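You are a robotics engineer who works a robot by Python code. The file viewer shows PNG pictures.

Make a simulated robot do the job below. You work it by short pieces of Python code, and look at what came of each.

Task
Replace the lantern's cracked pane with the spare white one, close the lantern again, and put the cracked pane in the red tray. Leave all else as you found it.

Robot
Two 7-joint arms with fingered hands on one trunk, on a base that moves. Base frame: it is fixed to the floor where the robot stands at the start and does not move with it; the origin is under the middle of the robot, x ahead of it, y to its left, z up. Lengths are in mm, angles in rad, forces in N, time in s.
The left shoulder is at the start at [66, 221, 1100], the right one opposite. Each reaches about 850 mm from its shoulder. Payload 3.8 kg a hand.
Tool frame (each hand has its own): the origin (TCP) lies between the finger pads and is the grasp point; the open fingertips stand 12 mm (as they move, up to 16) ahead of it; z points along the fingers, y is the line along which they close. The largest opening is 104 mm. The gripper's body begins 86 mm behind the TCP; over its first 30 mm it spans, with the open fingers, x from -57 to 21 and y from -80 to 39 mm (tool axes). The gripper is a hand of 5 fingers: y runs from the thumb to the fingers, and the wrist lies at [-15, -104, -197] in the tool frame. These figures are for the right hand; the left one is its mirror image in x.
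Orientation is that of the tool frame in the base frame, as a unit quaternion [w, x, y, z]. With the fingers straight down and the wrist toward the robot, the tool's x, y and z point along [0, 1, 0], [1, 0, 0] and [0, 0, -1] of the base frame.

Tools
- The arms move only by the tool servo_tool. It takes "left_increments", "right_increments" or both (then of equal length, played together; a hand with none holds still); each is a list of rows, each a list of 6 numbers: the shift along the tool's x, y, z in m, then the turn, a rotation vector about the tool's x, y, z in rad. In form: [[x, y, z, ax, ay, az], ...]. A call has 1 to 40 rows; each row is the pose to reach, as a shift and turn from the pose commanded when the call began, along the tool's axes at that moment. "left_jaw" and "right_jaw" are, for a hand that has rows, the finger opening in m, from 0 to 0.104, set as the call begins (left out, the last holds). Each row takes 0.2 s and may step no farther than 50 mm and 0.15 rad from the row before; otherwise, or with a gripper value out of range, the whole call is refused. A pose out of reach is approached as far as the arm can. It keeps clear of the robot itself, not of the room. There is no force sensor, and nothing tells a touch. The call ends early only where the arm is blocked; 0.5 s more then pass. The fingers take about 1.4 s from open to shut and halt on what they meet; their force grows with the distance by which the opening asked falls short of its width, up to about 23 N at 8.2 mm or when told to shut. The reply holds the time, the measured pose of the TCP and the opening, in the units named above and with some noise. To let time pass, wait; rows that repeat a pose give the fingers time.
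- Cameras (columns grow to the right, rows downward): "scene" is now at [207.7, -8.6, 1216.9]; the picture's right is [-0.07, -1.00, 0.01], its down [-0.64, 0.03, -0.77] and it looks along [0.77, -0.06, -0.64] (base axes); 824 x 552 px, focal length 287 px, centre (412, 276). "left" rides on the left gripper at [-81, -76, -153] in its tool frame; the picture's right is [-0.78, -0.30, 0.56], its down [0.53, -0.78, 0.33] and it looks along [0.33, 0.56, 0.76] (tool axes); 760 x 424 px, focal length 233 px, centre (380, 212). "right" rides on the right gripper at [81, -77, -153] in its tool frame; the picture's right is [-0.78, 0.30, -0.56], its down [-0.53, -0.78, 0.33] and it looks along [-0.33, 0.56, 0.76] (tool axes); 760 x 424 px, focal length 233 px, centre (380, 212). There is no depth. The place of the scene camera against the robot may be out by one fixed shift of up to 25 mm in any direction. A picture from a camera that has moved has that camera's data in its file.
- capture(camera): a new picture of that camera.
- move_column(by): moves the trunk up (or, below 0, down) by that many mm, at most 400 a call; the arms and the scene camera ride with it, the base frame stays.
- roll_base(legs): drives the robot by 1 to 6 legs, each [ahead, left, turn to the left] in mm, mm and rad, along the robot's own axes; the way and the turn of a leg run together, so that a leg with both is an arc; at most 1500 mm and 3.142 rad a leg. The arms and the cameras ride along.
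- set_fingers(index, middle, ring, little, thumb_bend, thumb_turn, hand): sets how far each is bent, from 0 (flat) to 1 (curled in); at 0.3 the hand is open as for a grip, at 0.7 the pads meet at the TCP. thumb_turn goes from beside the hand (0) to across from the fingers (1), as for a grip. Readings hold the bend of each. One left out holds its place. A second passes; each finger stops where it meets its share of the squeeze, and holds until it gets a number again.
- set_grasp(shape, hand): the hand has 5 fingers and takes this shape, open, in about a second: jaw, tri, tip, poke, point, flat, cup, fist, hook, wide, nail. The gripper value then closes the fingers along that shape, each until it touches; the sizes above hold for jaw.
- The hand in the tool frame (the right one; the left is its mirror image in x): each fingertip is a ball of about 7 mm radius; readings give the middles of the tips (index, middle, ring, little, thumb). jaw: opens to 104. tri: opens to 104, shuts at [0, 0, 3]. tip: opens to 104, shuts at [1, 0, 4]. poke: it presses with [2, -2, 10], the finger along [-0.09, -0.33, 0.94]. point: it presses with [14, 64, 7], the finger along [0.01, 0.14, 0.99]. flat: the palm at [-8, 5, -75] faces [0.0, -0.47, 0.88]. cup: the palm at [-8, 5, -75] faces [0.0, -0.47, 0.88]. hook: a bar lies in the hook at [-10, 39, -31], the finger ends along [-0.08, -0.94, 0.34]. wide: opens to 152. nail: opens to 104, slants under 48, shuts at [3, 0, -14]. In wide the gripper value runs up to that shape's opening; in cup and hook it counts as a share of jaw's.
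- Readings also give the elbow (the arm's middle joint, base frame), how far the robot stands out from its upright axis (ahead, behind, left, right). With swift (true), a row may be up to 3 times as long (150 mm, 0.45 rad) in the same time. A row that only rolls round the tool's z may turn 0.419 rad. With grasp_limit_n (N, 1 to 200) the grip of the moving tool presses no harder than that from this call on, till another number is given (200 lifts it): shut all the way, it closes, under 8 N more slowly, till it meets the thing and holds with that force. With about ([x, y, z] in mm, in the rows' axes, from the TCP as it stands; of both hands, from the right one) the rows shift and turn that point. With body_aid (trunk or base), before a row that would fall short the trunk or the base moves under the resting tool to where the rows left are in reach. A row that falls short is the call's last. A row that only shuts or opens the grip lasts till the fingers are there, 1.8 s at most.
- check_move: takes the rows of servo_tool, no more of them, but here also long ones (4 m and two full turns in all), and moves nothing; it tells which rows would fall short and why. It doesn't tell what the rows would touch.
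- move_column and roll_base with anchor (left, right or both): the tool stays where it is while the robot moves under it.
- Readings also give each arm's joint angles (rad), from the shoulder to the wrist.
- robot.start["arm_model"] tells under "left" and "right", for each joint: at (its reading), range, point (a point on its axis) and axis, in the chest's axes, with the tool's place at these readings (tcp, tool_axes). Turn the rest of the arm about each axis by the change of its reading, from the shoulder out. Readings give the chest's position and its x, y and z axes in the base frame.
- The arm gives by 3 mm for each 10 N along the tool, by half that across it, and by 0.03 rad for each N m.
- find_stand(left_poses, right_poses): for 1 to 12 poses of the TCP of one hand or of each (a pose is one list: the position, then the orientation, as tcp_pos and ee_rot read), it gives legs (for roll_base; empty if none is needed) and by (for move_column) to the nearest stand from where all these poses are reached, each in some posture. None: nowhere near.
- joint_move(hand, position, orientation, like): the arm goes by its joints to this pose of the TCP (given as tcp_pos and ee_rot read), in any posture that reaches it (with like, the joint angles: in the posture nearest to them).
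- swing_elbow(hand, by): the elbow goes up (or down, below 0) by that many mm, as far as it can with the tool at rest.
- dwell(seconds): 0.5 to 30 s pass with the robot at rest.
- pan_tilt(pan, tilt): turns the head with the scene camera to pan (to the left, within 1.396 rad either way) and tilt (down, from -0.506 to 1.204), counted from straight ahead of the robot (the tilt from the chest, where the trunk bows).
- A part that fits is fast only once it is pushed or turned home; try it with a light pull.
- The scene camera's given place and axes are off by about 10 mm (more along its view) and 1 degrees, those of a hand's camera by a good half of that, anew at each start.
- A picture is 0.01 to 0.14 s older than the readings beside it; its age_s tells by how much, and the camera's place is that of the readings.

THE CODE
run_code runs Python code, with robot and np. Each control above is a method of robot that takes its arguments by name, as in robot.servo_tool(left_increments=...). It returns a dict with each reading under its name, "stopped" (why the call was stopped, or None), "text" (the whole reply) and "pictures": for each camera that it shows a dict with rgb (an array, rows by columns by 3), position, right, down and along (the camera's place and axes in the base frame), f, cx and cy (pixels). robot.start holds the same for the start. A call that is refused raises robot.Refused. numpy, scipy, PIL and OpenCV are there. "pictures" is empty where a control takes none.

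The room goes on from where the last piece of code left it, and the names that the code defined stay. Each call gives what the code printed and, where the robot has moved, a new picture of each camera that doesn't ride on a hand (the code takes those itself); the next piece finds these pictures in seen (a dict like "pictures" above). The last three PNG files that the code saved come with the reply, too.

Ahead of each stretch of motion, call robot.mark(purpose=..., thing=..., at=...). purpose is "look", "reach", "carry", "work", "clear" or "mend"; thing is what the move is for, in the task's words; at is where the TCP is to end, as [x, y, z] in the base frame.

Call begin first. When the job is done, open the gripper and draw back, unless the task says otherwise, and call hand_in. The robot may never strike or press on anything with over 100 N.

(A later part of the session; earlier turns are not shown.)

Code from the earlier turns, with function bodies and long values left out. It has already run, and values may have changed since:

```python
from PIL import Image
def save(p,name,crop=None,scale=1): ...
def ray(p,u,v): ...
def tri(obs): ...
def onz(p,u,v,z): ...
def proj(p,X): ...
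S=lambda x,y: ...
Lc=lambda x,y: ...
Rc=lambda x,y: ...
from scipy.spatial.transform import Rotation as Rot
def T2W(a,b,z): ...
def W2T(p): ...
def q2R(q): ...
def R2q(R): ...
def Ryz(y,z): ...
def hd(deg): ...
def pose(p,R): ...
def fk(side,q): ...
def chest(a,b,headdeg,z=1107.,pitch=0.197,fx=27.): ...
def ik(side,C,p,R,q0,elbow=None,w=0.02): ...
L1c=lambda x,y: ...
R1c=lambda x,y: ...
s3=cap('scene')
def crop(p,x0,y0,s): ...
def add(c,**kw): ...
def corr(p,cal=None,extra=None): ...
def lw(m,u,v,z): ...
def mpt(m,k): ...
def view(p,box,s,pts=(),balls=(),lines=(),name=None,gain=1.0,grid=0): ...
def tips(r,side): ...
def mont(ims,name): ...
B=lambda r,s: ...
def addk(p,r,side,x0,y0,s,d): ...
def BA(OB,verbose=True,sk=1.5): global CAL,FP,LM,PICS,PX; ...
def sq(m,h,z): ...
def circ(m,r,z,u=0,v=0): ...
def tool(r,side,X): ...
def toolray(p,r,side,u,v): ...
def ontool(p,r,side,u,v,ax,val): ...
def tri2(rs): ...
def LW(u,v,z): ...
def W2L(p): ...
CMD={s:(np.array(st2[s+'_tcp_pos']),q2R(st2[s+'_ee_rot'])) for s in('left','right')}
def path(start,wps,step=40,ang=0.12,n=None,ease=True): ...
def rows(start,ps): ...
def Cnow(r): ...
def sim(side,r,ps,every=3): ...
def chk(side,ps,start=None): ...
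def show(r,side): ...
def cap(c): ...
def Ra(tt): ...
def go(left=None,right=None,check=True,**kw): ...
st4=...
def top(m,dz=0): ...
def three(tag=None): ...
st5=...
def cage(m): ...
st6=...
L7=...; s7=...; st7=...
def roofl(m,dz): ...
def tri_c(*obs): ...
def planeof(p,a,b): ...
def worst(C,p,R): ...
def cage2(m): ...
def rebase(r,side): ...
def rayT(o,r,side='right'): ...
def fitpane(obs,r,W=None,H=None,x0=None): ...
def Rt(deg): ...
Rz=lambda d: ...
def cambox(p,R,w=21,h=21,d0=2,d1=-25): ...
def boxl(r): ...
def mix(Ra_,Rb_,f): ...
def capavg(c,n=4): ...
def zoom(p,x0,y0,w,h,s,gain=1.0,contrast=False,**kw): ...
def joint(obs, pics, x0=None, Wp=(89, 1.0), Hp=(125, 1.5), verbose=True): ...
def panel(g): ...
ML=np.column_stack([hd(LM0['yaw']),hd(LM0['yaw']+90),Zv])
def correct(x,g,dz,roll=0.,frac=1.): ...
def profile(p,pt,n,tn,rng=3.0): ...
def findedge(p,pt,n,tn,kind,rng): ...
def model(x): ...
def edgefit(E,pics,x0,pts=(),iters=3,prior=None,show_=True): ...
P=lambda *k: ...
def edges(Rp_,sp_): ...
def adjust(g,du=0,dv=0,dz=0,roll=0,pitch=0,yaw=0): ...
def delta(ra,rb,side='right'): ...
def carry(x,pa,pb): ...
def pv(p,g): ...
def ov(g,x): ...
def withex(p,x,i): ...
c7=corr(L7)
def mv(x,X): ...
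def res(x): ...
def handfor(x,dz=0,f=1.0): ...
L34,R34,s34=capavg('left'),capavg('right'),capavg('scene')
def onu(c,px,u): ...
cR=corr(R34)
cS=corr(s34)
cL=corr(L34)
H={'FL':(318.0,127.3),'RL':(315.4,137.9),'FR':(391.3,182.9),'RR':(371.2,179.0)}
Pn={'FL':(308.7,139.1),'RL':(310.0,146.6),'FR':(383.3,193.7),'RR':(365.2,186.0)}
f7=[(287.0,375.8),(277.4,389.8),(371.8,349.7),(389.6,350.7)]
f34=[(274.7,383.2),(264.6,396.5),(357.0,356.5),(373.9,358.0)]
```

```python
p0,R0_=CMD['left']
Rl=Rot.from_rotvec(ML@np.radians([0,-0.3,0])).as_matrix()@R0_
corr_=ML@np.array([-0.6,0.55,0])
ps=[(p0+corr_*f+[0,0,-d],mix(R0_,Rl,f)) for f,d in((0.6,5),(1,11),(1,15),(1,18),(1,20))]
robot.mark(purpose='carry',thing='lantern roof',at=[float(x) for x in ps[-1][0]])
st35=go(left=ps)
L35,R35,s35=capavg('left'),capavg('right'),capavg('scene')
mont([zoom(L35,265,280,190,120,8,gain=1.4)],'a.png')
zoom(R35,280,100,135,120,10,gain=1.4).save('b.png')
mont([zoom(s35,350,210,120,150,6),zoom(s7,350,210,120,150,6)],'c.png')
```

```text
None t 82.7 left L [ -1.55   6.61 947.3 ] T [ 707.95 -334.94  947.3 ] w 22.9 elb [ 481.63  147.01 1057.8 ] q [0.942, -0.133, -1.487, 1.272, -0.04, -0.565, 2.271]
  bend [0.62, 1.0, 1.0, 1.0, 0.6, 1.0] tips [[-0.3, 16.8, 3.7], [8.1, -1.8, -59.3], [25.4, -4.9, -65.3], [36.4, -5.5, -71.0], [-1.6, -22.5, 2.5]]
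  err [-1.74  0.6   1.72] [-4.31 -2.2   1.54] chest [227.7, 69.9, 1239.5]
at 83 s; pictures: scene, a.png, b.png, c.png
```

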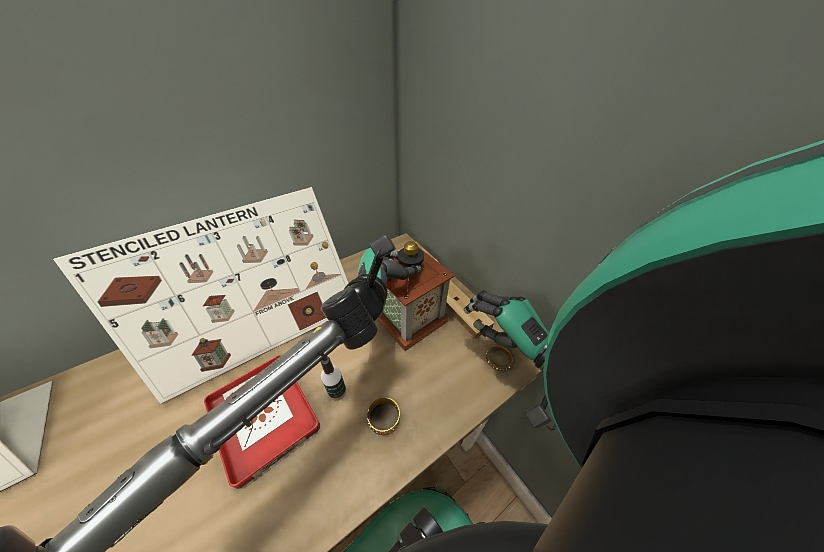

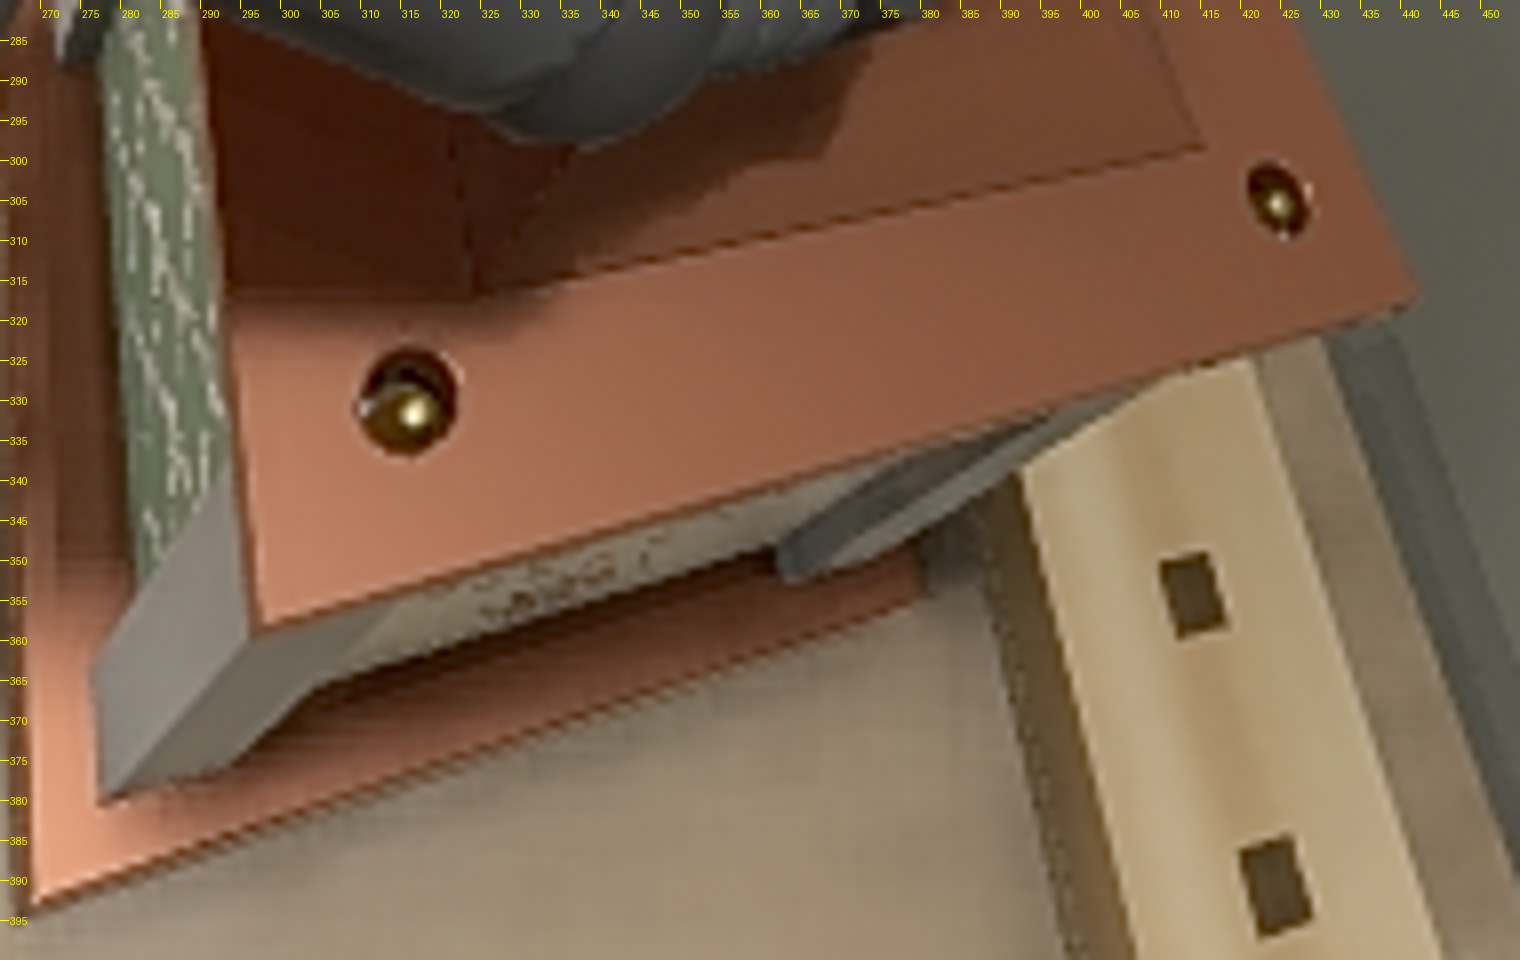

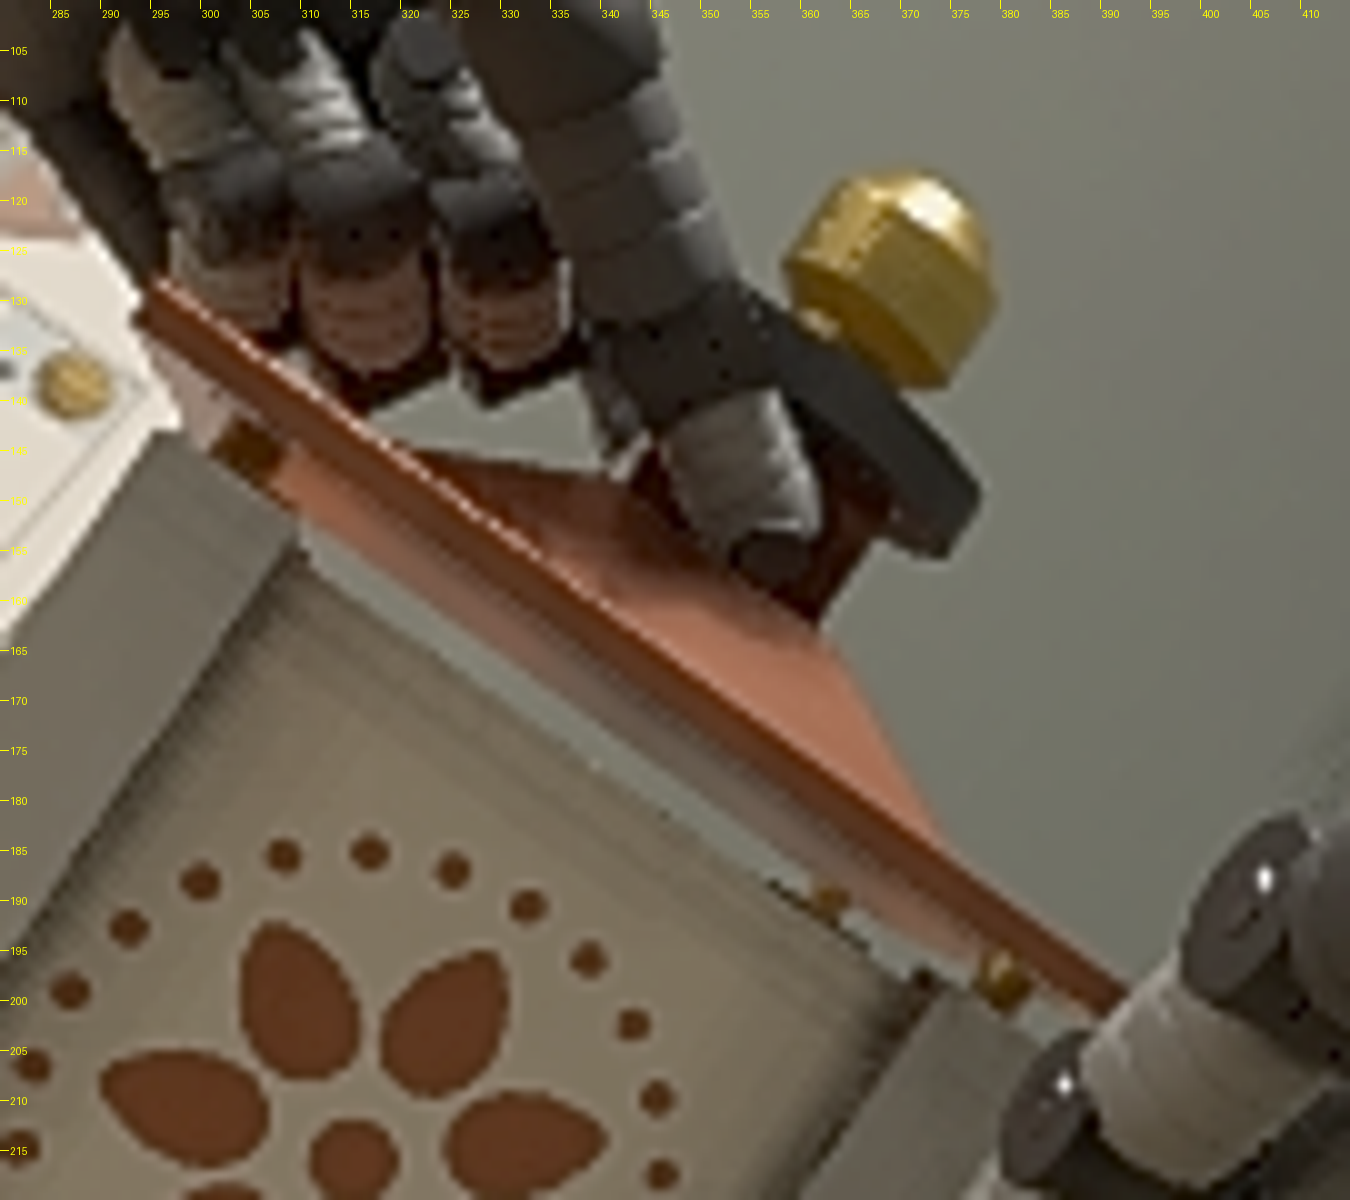

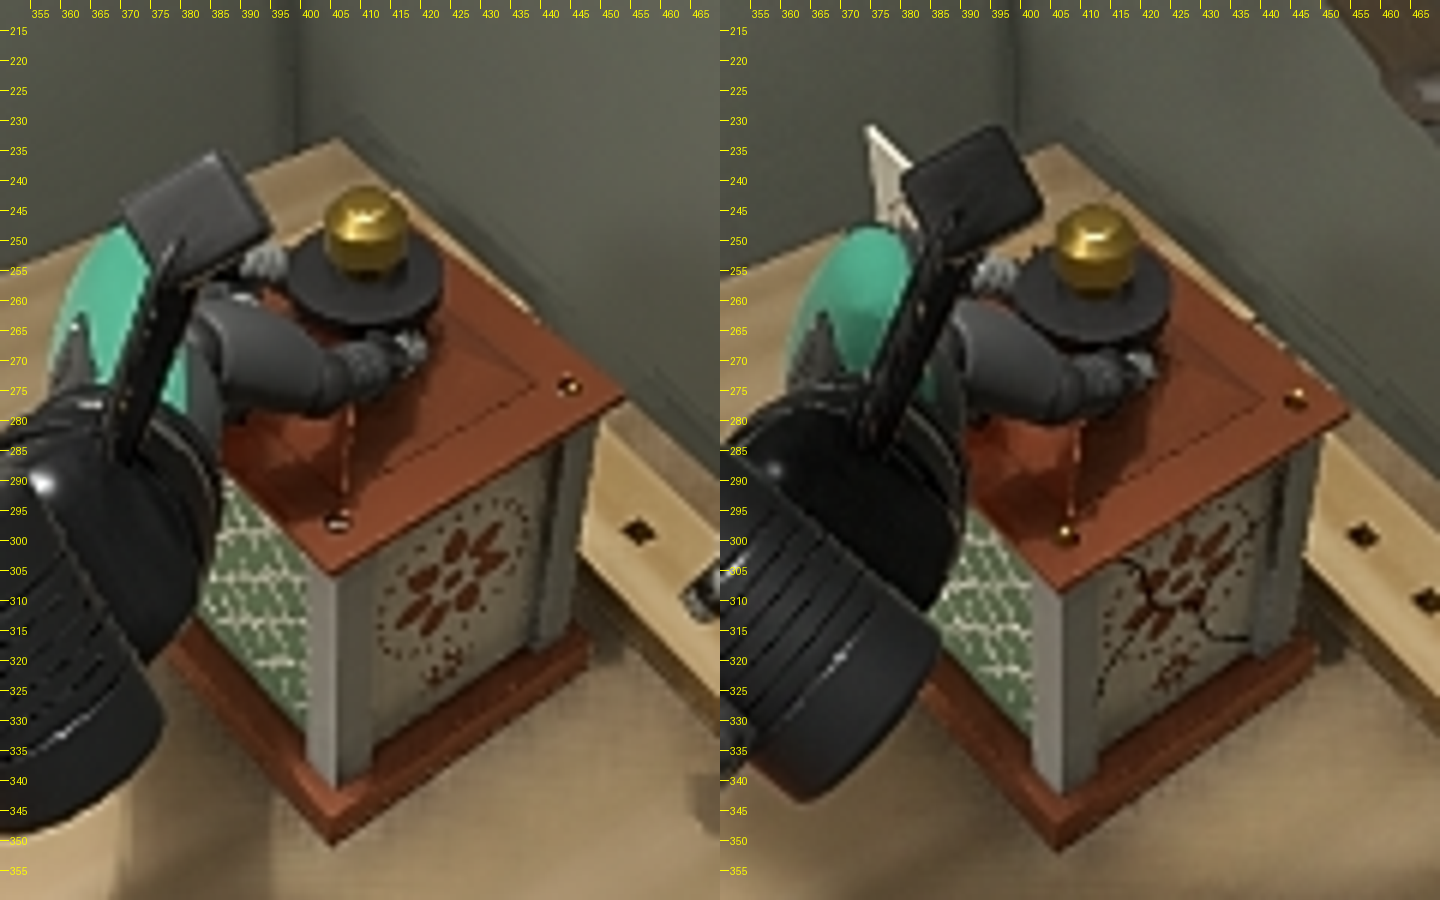

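```python
print(onu(corr(R35),(292.8,132.2),-65.8),onu(corr(R35),(295.6,143.0),-59.5))
p0,R0_=CMD['left']
c_=ML@np.array([-0.2,-0.7,0])
ps=[(p0+c_*f+[0,0,-d],R0_) for f,d in((0.6,2.5),(1,5),(1,7),(1,8))]
robot.mark(purpose='work',thing='lantern roof',at=[float(x) for x in ps[-1][0]])
st36=go(left=ps)
L36,R36,s36=capavg('left'),capavg('right'),capavg('scene')
mont([zoom(L36,265,280,190,120,8,gain=1.4)],'a.png')
zoom(R36,280,100,135,120,10,gain=1.4).save('b.png')
mont([zoom(s36,350,210,120,150,6),zoom(s7,350,210,120,150,6)],'c.png')
```

```text
[-65.8   65.16 917.54] [-59.5   58.4  910.76]
None t 83.8 left L [ -1.95   4.78 942.2 ] T [ 707.65 -336.78  942.2 ] w 22.9 elb [ 479.2   144.82 1055.9 ] q [0.941, -0.138, -1.503, 1.253, -0.068, -0.55, 2.302]
  bend [0.62, 1.0, 1.0, 1.0, 0.6, 1.0] tips [[-0.3, 16.8, 3.7], [8.1, -1.8, -59.3], [25.4, -4.9, -65.3], [36.4, -5.5, -71.0], [-0.7, -21.6, 2.9]]
  err [-1.39 -0.49  4.62] [-5.4  -7.95 -2.1 ] chest [226.9, 69.6, 1241.0]
at 84 s; pictures: scene, a.png, b.png, c.png
```

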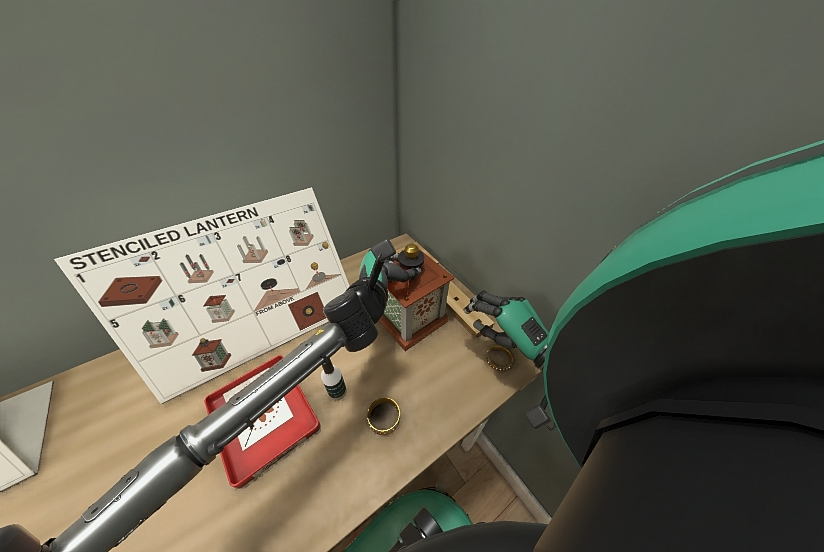

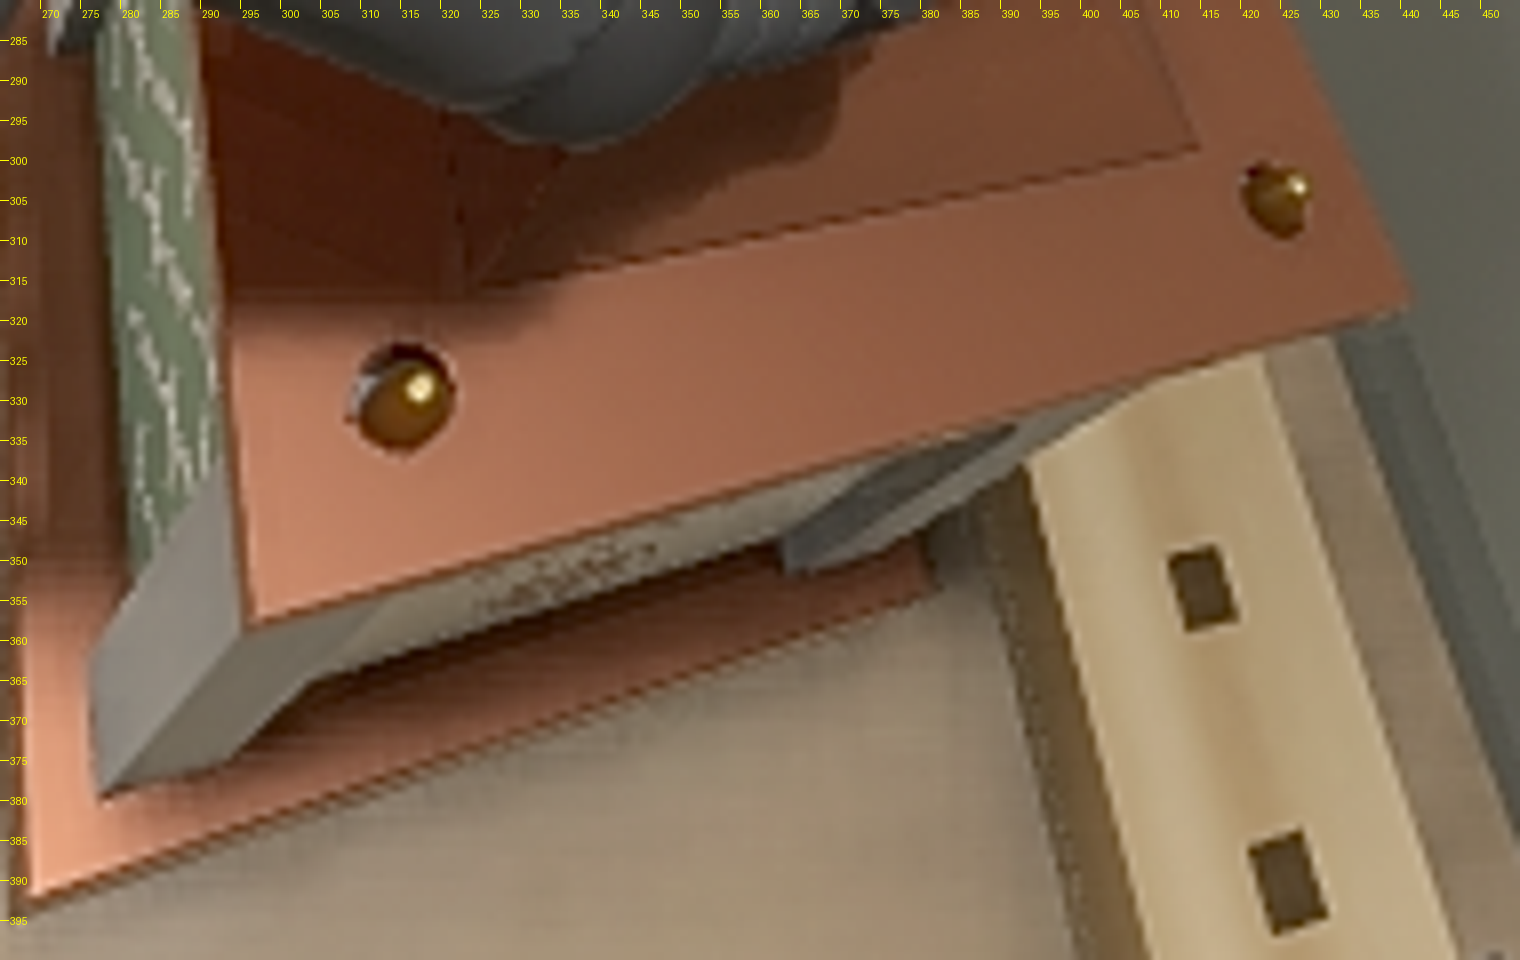

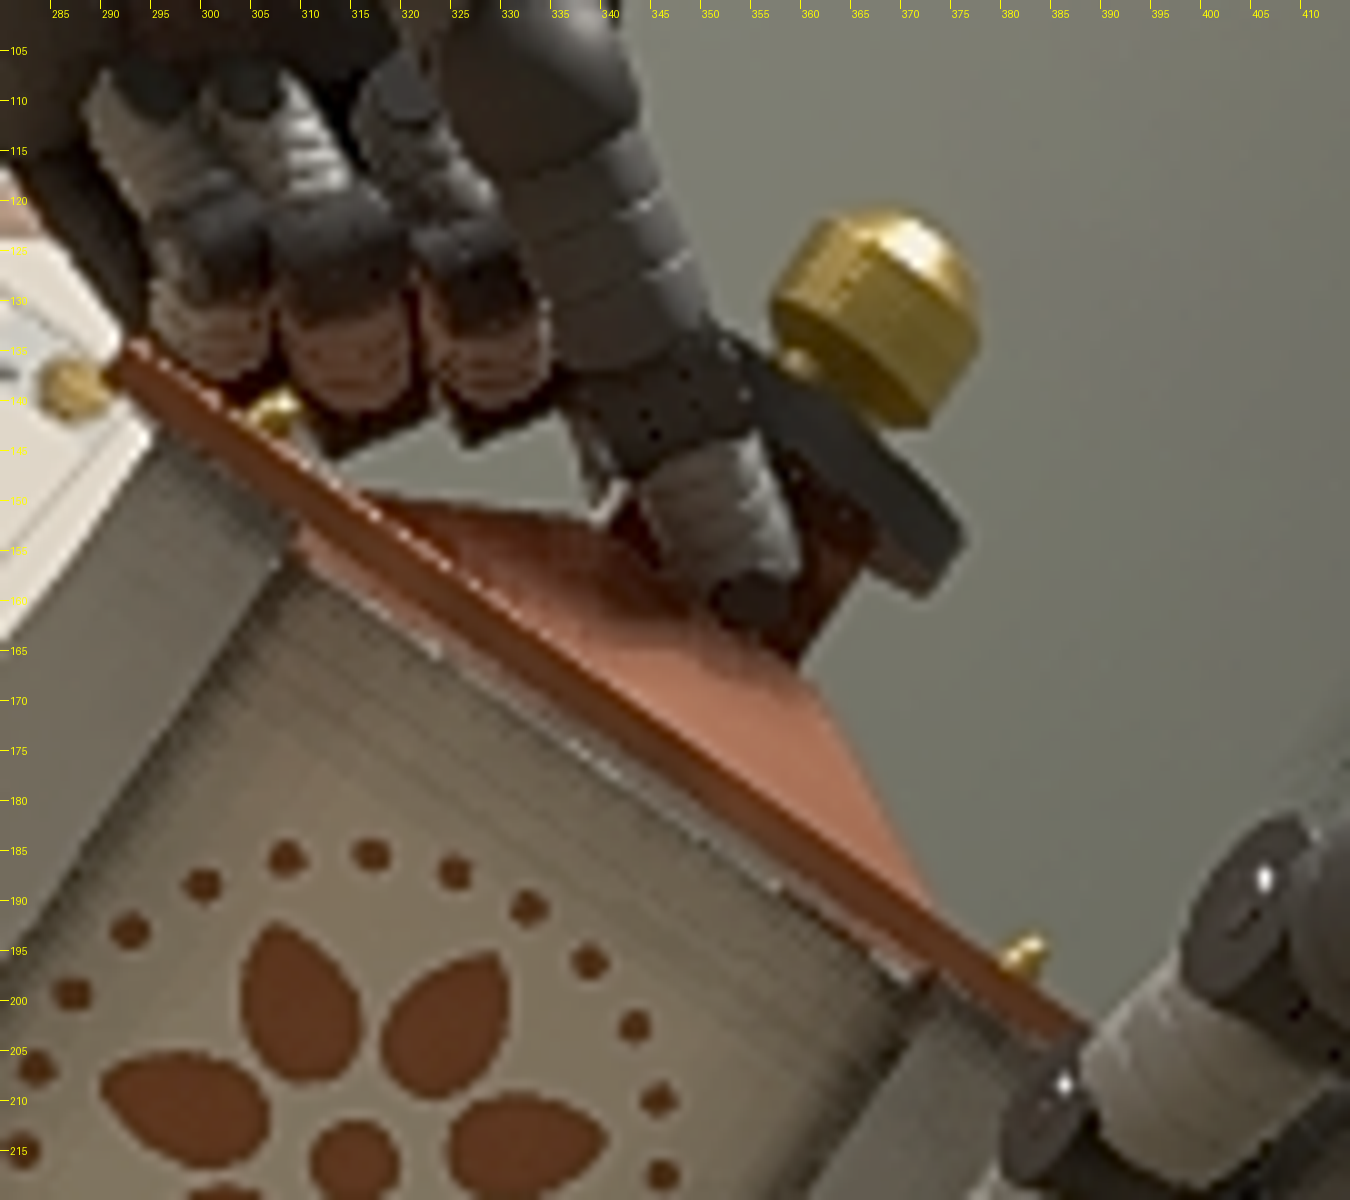

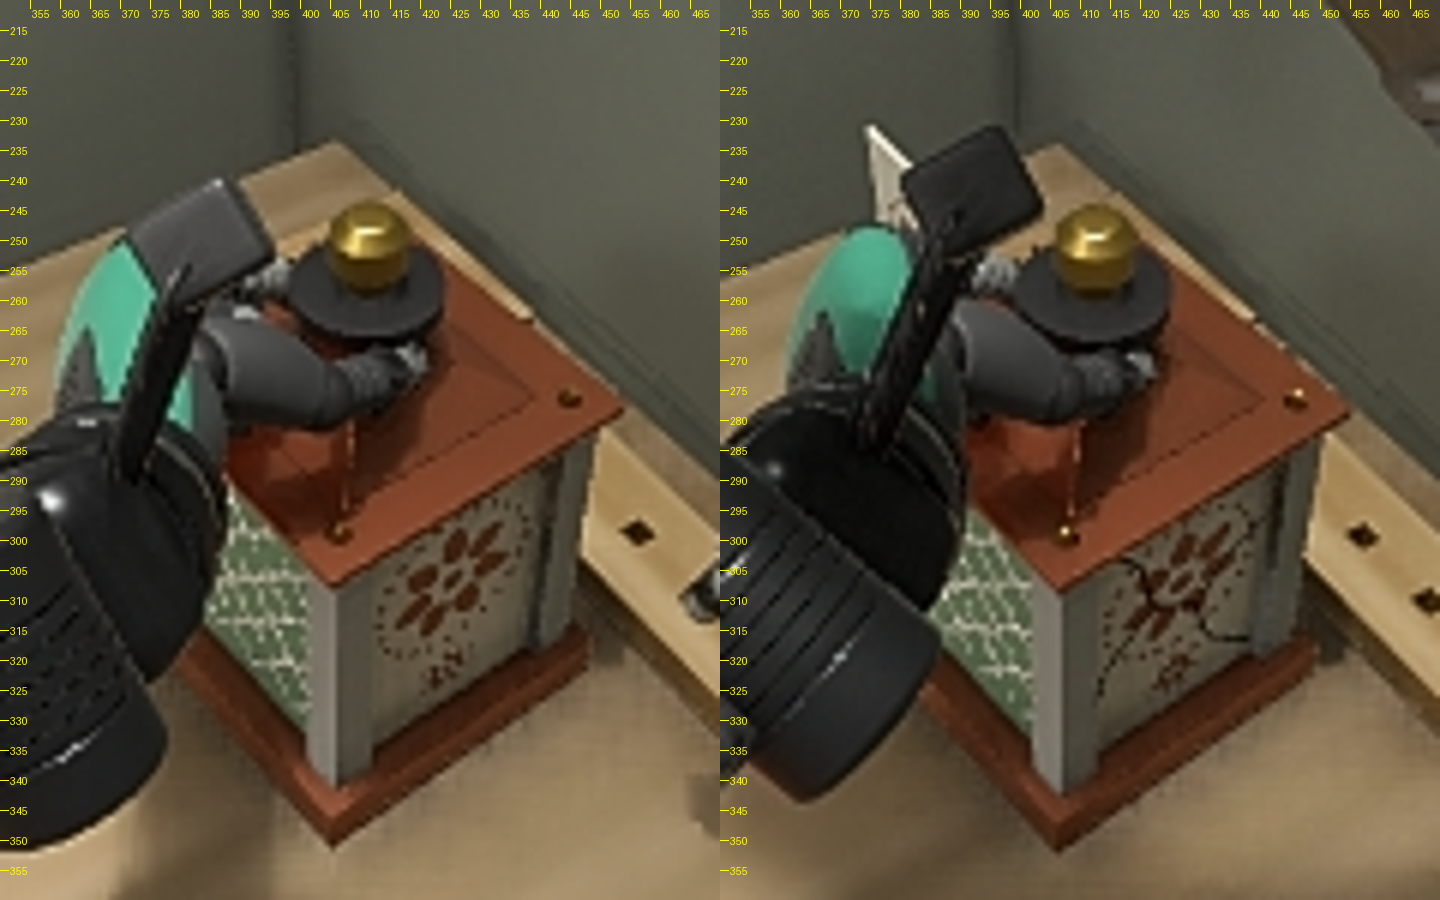

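```python
for s_ in (st4,st5,st6,st7): show(s_,'left');print(ML.T@q2R(s_['left_ee_rot'])[:,2])
c=corr(R36)
print('underside',onu(c,(289.6,137.6),-65.8))
for px in((302,138),(313,146),(327,144.5),(297,137)):
    print(px,[onu(c,px,u).round(1) for u in(10,25,40)])
Rm=q2R(st36['left_ee_rot']);Pm=np.array(st36['left_tcp_pos'])
print([W2L(Pm+Rm@np.array(t)).round(1) for t in st36['left_fingertips']])
zoom(R36,275,95,70,70,16,gain=2.0).save('a.png')
zoom(L36,280,160,140,120,9,gain=1.6).save('b.png')
```

```text
None t 16.2 left L [  1.74 109.6  960.2 ] T [ 705.22 -231.93  960.2 ] w 61.5 elb [365.86 182.84 967.5 ] q [0.367, 0.002, -0.89, 1.653, 0.229, -0.592, 1.342]
  bend [0.46, 0.93, 0.95, 0.96, 0.46, 1.0] tips [[-0.7, 39.2, 3.5], [9.6, -2.8, -46.7], [25.1, -7.4, -55.1], [36.3, -8.0, -60.7], [0.8, -40.3, 3.1]]
  err [-47.09  93.91  22.62] [-77.09 -29.74  16.05] chest [231.8, 73.7, 1239.2]
[ 0.   -0.92 -0.39]
None t 17.9 left L [ -2.31   4.75 941.  ] T [ 707.3  -336.84  941.  ] w 53.8 elb [ 421.11  122.5  1002.3 ] q [0.604, -0.211, -1.147, 1.26, -0.073, -0.513, 1.813]
  bend [0.49, 0.93, 0.95, 0.96, 0.49, 1.0] tips [[0.3, 34.5, 3.7], [8.6, -3.8, -46.9], [25.1, -7.4, -55.1], [35.7, -7.7, -62.2], [0.2, -35.5, 2.6]]
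  err [-1.69 -0.69  3.42] [-45.62 -13.15  13.72] chest [231.5, 73.7, 1239.3]
[-0.   -0.9  -0.43]
None t 19.1 left L [ -0.33   3.14 942.2 ] T [ 709.37 -338.33  942.2 ] w 54.1 elb [ 446.94  130.95 1023.9 ] q [0.735, -0.201, -1.253, 1.264, -0.002, -0.639, 1.866]
  bend [0.49, 0.93, 0.95, 0.96, 0.49, 1.0] tips [[0.3, 34.5, 3.7], [8.6, -3.8, -46.9], [25.1, -7.4, -55.1], [35.2, -7.5, -61.0], [0.2, -35.5, 2.6]]
  err [ 0.81 -1.19  4.62] [52.56 36.99 10.38] chest [231.7, 73.5, 1239.7]
[-0.   -0.85 -0.52]
None t 20.8 left L [ -0.46   3.32 942.  ] T [ 709.23 -338.16  942.  ] w 25.4 elb [ 446.94  130.95 1023.9 ] q [0.733, -0.201, -1.251, 1.264, -0.002, -0.637, 1.864]
  bend [0.62, 0.94, 0.96, 0.97, 0.59, 1.0] tips [[-1.6, 17.2, 4.0], [8.4, -4.6, -49.2], [24.8, -6.6, -57.3], [36.1, -8.0, -63.8], [-0.7, -22.9, 2.9]]
  err [ 0.61 -1.09  4.42] [52.56 36.99 10.38] chest [231.5, 73.5, 1239.7]
[-0.   -0.85 -0.52]
underside [-65.8   65.22 911.72]
(302, 138) [array([ 10. ,  62.3, 922.7]), array([ 25. ,  63.5, 923.5]), array([ 40. ,  64.8, 924.4])]
(313, 146) [array([ 10. ,  46.2, 922.5]), array([ 25. ,  46.7, 923.4]), array([ 40. ,  47.2, 924.2])]
(327, 144.5) [array([ 10. ,  33.1, 934.9]), array([ 25. ,  33. , 936.3]), array([ 40. ,  32.9, 937.7])]
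(297, 137) [array([ 10. ,  67.7, 920. ]), array([ 25. ,  69.2, 920.7]), array([ 40. ,  70.7, 921.5])]
[array([ 14.8,   1.1, 941. ]), array([ -3.2,  61.2, 962.2]), array([ -5.9,  74.5, 949.6]), array([ -6.3,  84.6, 942.5]), array([-23.6,   2.2, 941.2])]
at 84 s; pictures: a.png, b.png
```

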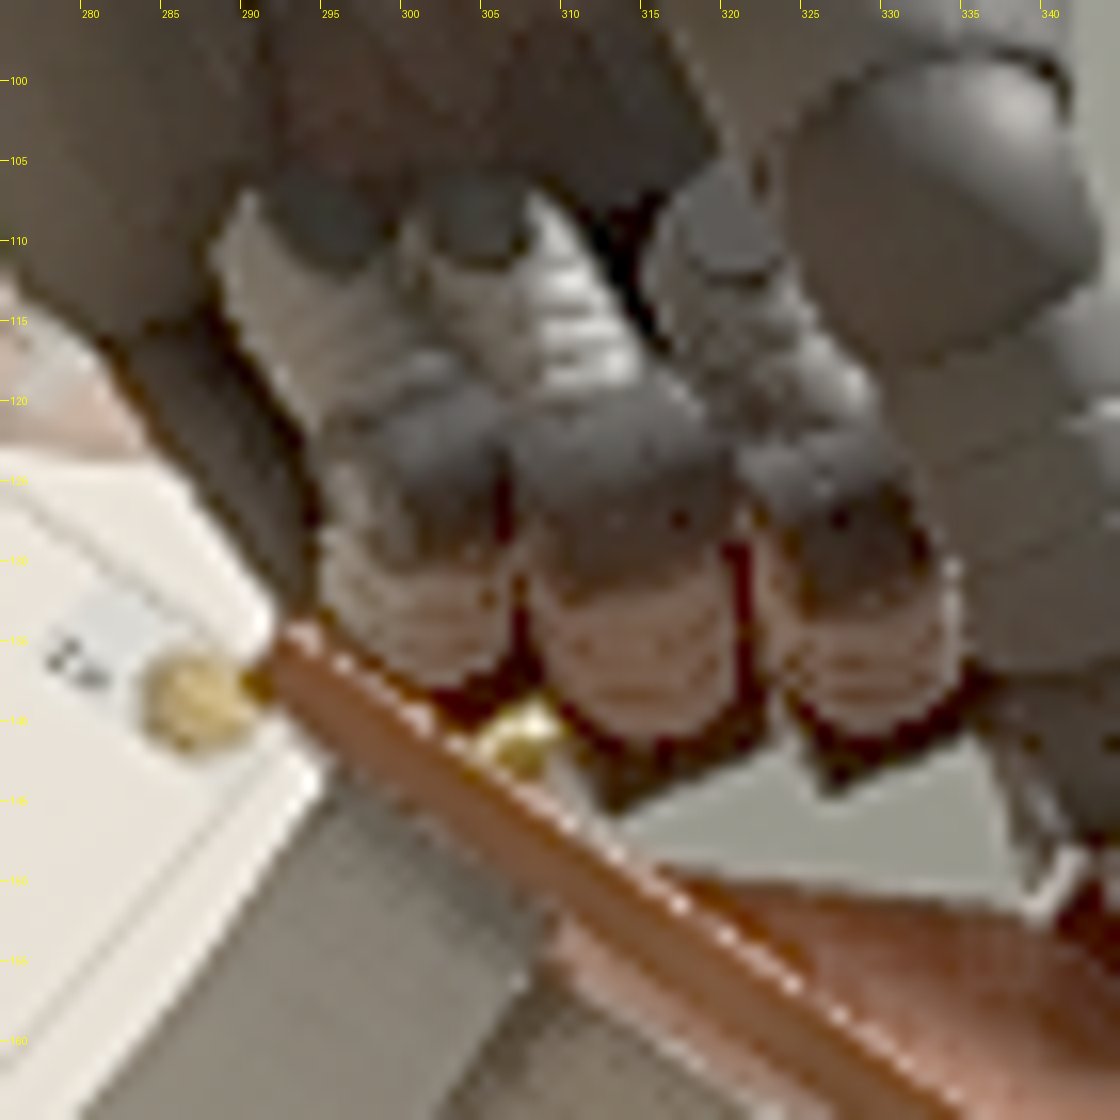

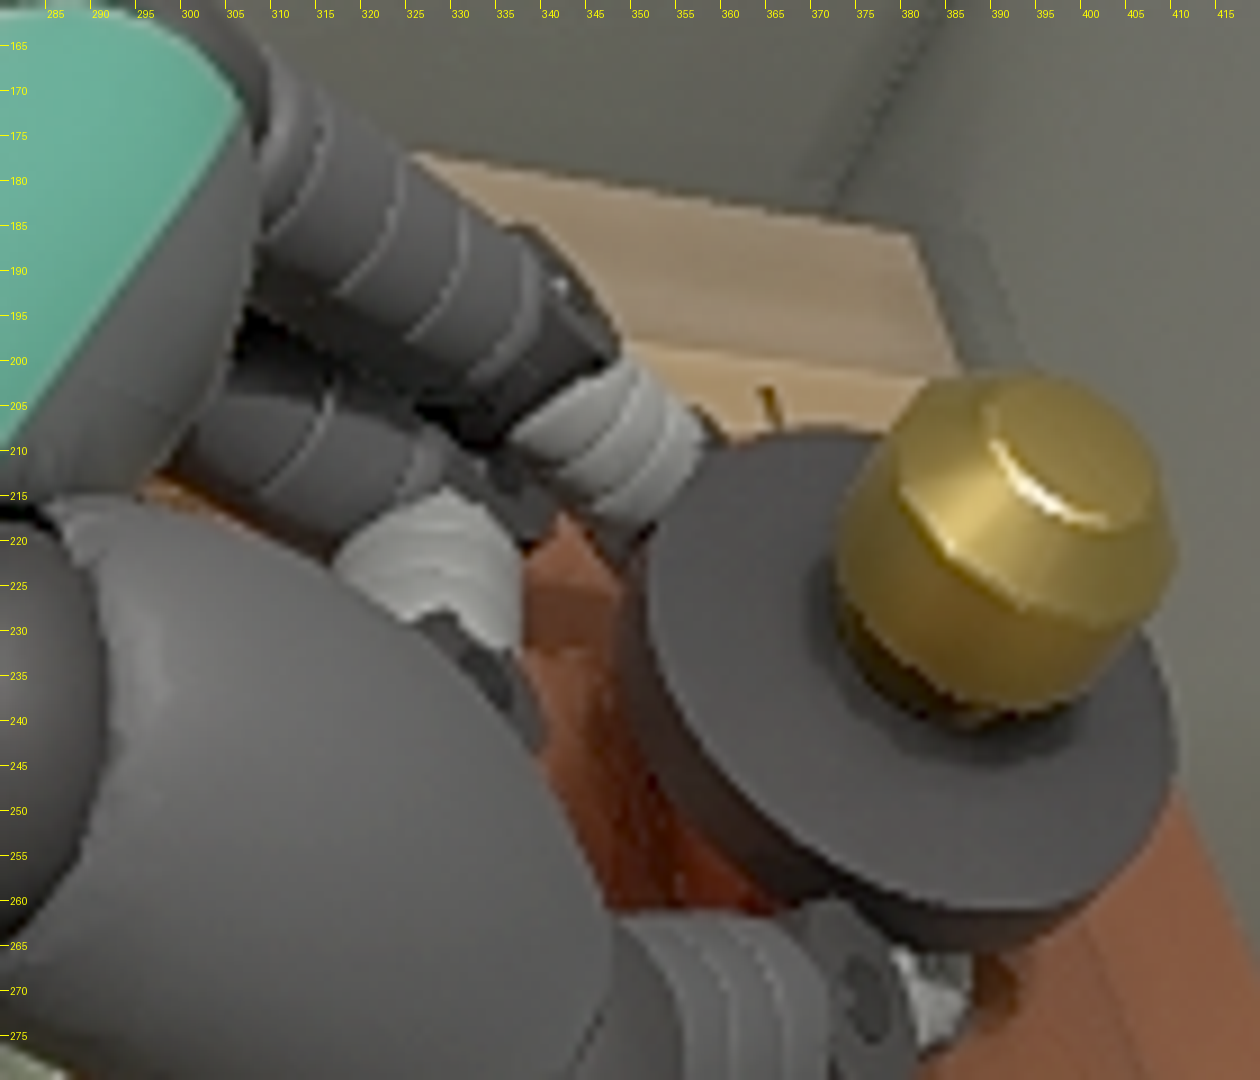

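```python
p0,R0_=CMD['left']
Pend=LW(-70,215,1005)
robot.mark(purpose='clear',thing='lantern roof',at=[float(x) for x in Pend])
st37=go(left=[(p0+[0,0,2.4],R0_)])
st38=robot.set_fingers(index=0.45,thumb_bend=0.47,hand='left');show(st38,'left')
L38,R38,s38=capavg('left'),capavg('right'),capavg('scene')
mont([zoom(L38,265,170,190,210,5,gain=1.4)],'a.png')
zoom(R38,280,100,135,120,10,gain=1.4).save('b.png')
Rm=q2R(st38['left_ee_rot']);Pm=np.array(st38['left_tcp_pos'])
print([W2L(Pm+Rm@np.array(t)).round(1) for t in st38['left_fingertips']])
```

```text
None t 84.1 left L [ -1.99   4.7  942.4 ] T [ 707.61 -336.87  942.4 ] w 22.5 elb [ 483.29  149.22 1057.8 ] q [0.942, -0.136, -1.503, 1.257, -0.063, -0.553, 2.299]
  bend [0.62, 1.0, 1.0, 1.0, 0.6, 1.0] tips [[-0.3, 16.8, 3.7], [8.1, -1.8, -59.3], [25.4, -4.9, -65.3], [36.4, -5.5, -71.0], [-0.7, -21.6, 2.9]]
  err [-1.39 -0.59  2.42] [-3.43 -2.73  0.08] chest [227.3, 69.5, 1240.9]
None t 85.4 left L [ -1.9    4.87 942.  ] T [ 707.7  -336.69  942.  ] w 59.3 elb [ 481.19  145.56 1061.9 ] q [0.942, -0.136, -1.503, 1.257, -0.059, -0.555, 2.297]
  bend [0.46, 1.0, 1.0, 1.0, 0.48, 1.0] tips [[1.3, 36.5, 3.6], [8.1, -1.8, -59.3], [25.4, -4.9, -65.3], [36.4, -5.5, -71.0], [3.1, -37.9, 3.2]]
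  err [-1.39 -0.39  2.02] [-1.97 -3.63  0.97] chest [227.3, 69.4, 1240.9]
[array([ 34.6,   1.9, 939.5]), array([ -3.3,  61.2, 962.3]), array([ -6.1,  74.6, 949.8]), array([ -6.5,  84.7, 942.7]), array([-39.8,   3.9, 937.4])]
at 85 s; pictures: scene, a.png, b.png
```

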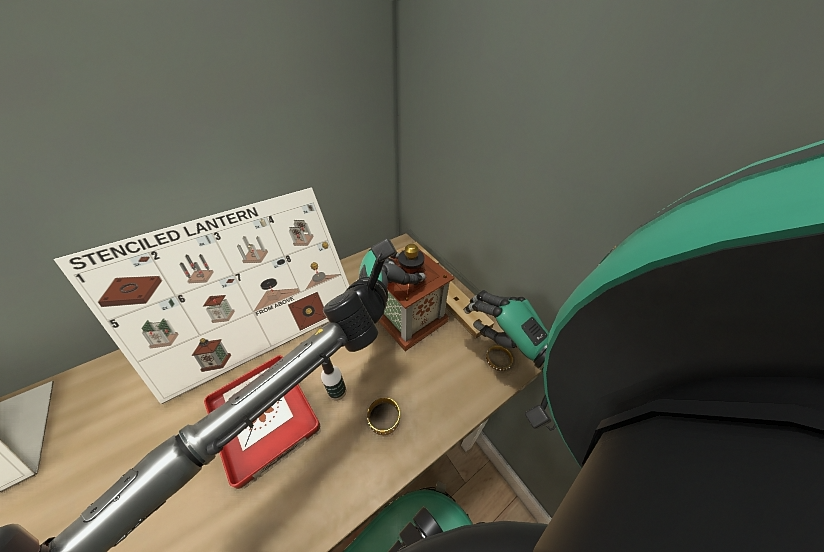

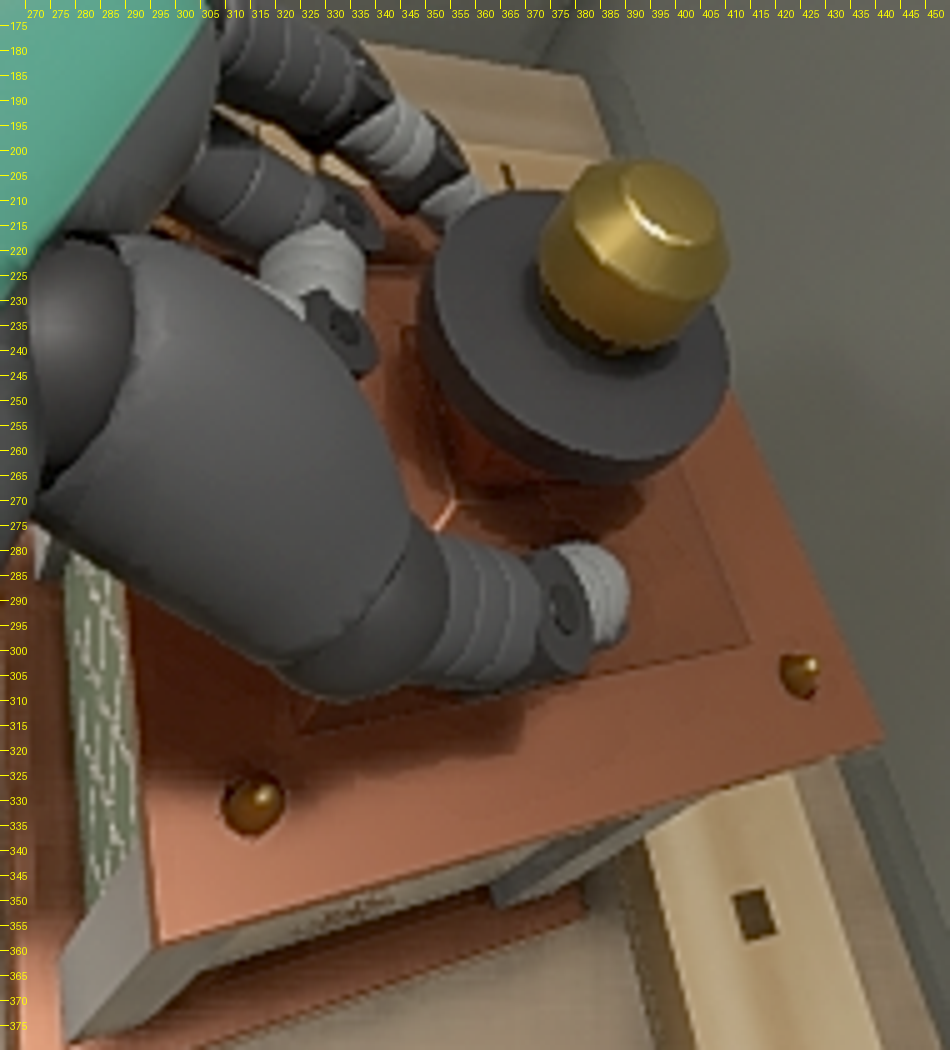

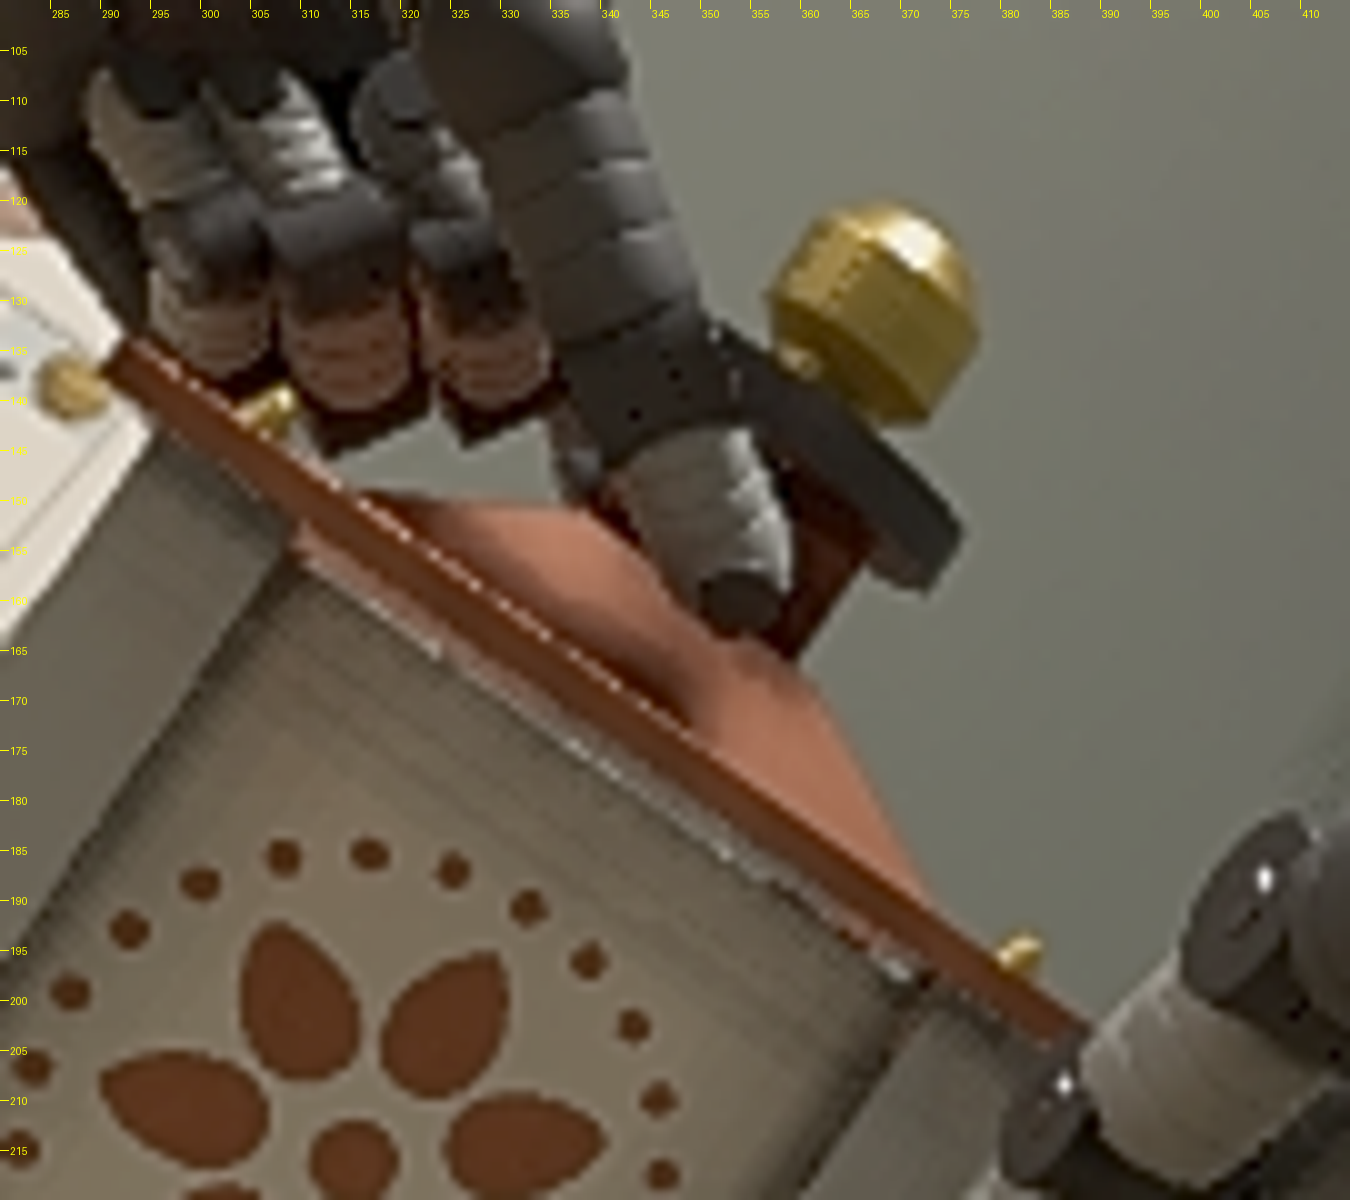

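```python
p0,R0_=CMD['left']
Re=Rz(8)@Ra(32)
first=[(p0+ML@np.array([0.5,2,3.5]),mix(R0_,Ra(32),0.25)),(p0+ML@np.array([1,10,9]),mix(R0_,Ra(32),0.6)),(p0+ML@np.array([1,26,17]),Ra(32))]
ps=first+path(first[-1],[(p0+ML@np.array([-3,85,38]),Ra(32)),(Pend,Re)],step=36)
print(len(ps),chk('left',ps));sim('left',st38,ps,2)
st39=go(left=ps)
L39,R39,s39=capavg('left'),capavg('right'),capavg('scene')
Image.fromarray(L39['rgb']).resize((1520,848),Image.BICUBIC).save('a.png')
zoom(R39,220,90,210,250,5,gain=1.4).save('b.png')
mont([zoom(s39,350,210,120,150,6),zoom(s3,350,210,120,150,6)],'c.png')
```

```text
11 every row is in reach
0 0.0 [0.97, -0.14, -1.51, 1.25, -0.02, -0.57, 2.28] tcp [ 710. -335.  943.] elb [ 484.  147. 1065.] wr [ 596. -160. 1025.]
2 0.0 [1.03, -0.06, -1.53, 1.39, 0.09, -0.67, 2.22] tcp [ 709. -311.  957.] elb [ 496.  171. 1076.] wr [ 594. -142. 1049.]
4 0.0 [1.06, 0.11, -1.52, 1.59, 0.14, -0.71, 2.21] tcp [ 704. -265.  974.] elb [ 499.  220. 1082.] wr [ 590.  -96. 1066.]
6 0.0 [1.04, 0.29, -1.49, 1.84, 0.11, -0.82, 2.24] tcp [ 685. -211.  989.] elb [ 486.  273. 1080.] wr [ 563.  -48. 1081.]
8 0.0 [0.99, 0.47, -1.48, 2.1, 0.05, -0.93, 2.28] tcp [ 652. -158. 1001.] elb [ 462.  321. 1078.] wr [ 520.   -3. 1093.]
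10 0.0 [0.95, 0.57, -1.48, 2.23, -0.01, -1.0, 2.31] tcp [ 627. -131. 1005.] elb [ 444.  346. 1077.] wr [ 490.   20. 1097.]
None t 88.1 left L [ -70.71  214.82 1005.2 ] T [ 626.76 -131.12 1005.2 ] w 62.4 elb [ 441.62  344.26 1075.8 ] q [0.939, 0.567, -1.478, 2.241, -0.012, -1.005, 2.309]
  bend [0.45, 1.0, 1.0, 1.0, 0.46, 1.0] tips [[-5.3, 38.6, 4.4], [8.1, -1.8, -59.3], [25.4, -4.9, -65.3], [36.4, -5.5, -71.0], [3.1, -37.9, 3.2]]
  err [-0.28 -0.23  0.2 ] [-0.06 -0.35  2.69] chest [227.3, 69.3, 1241.5]
at 88 s; pictures: scene, a.png, b.png, c.png
```

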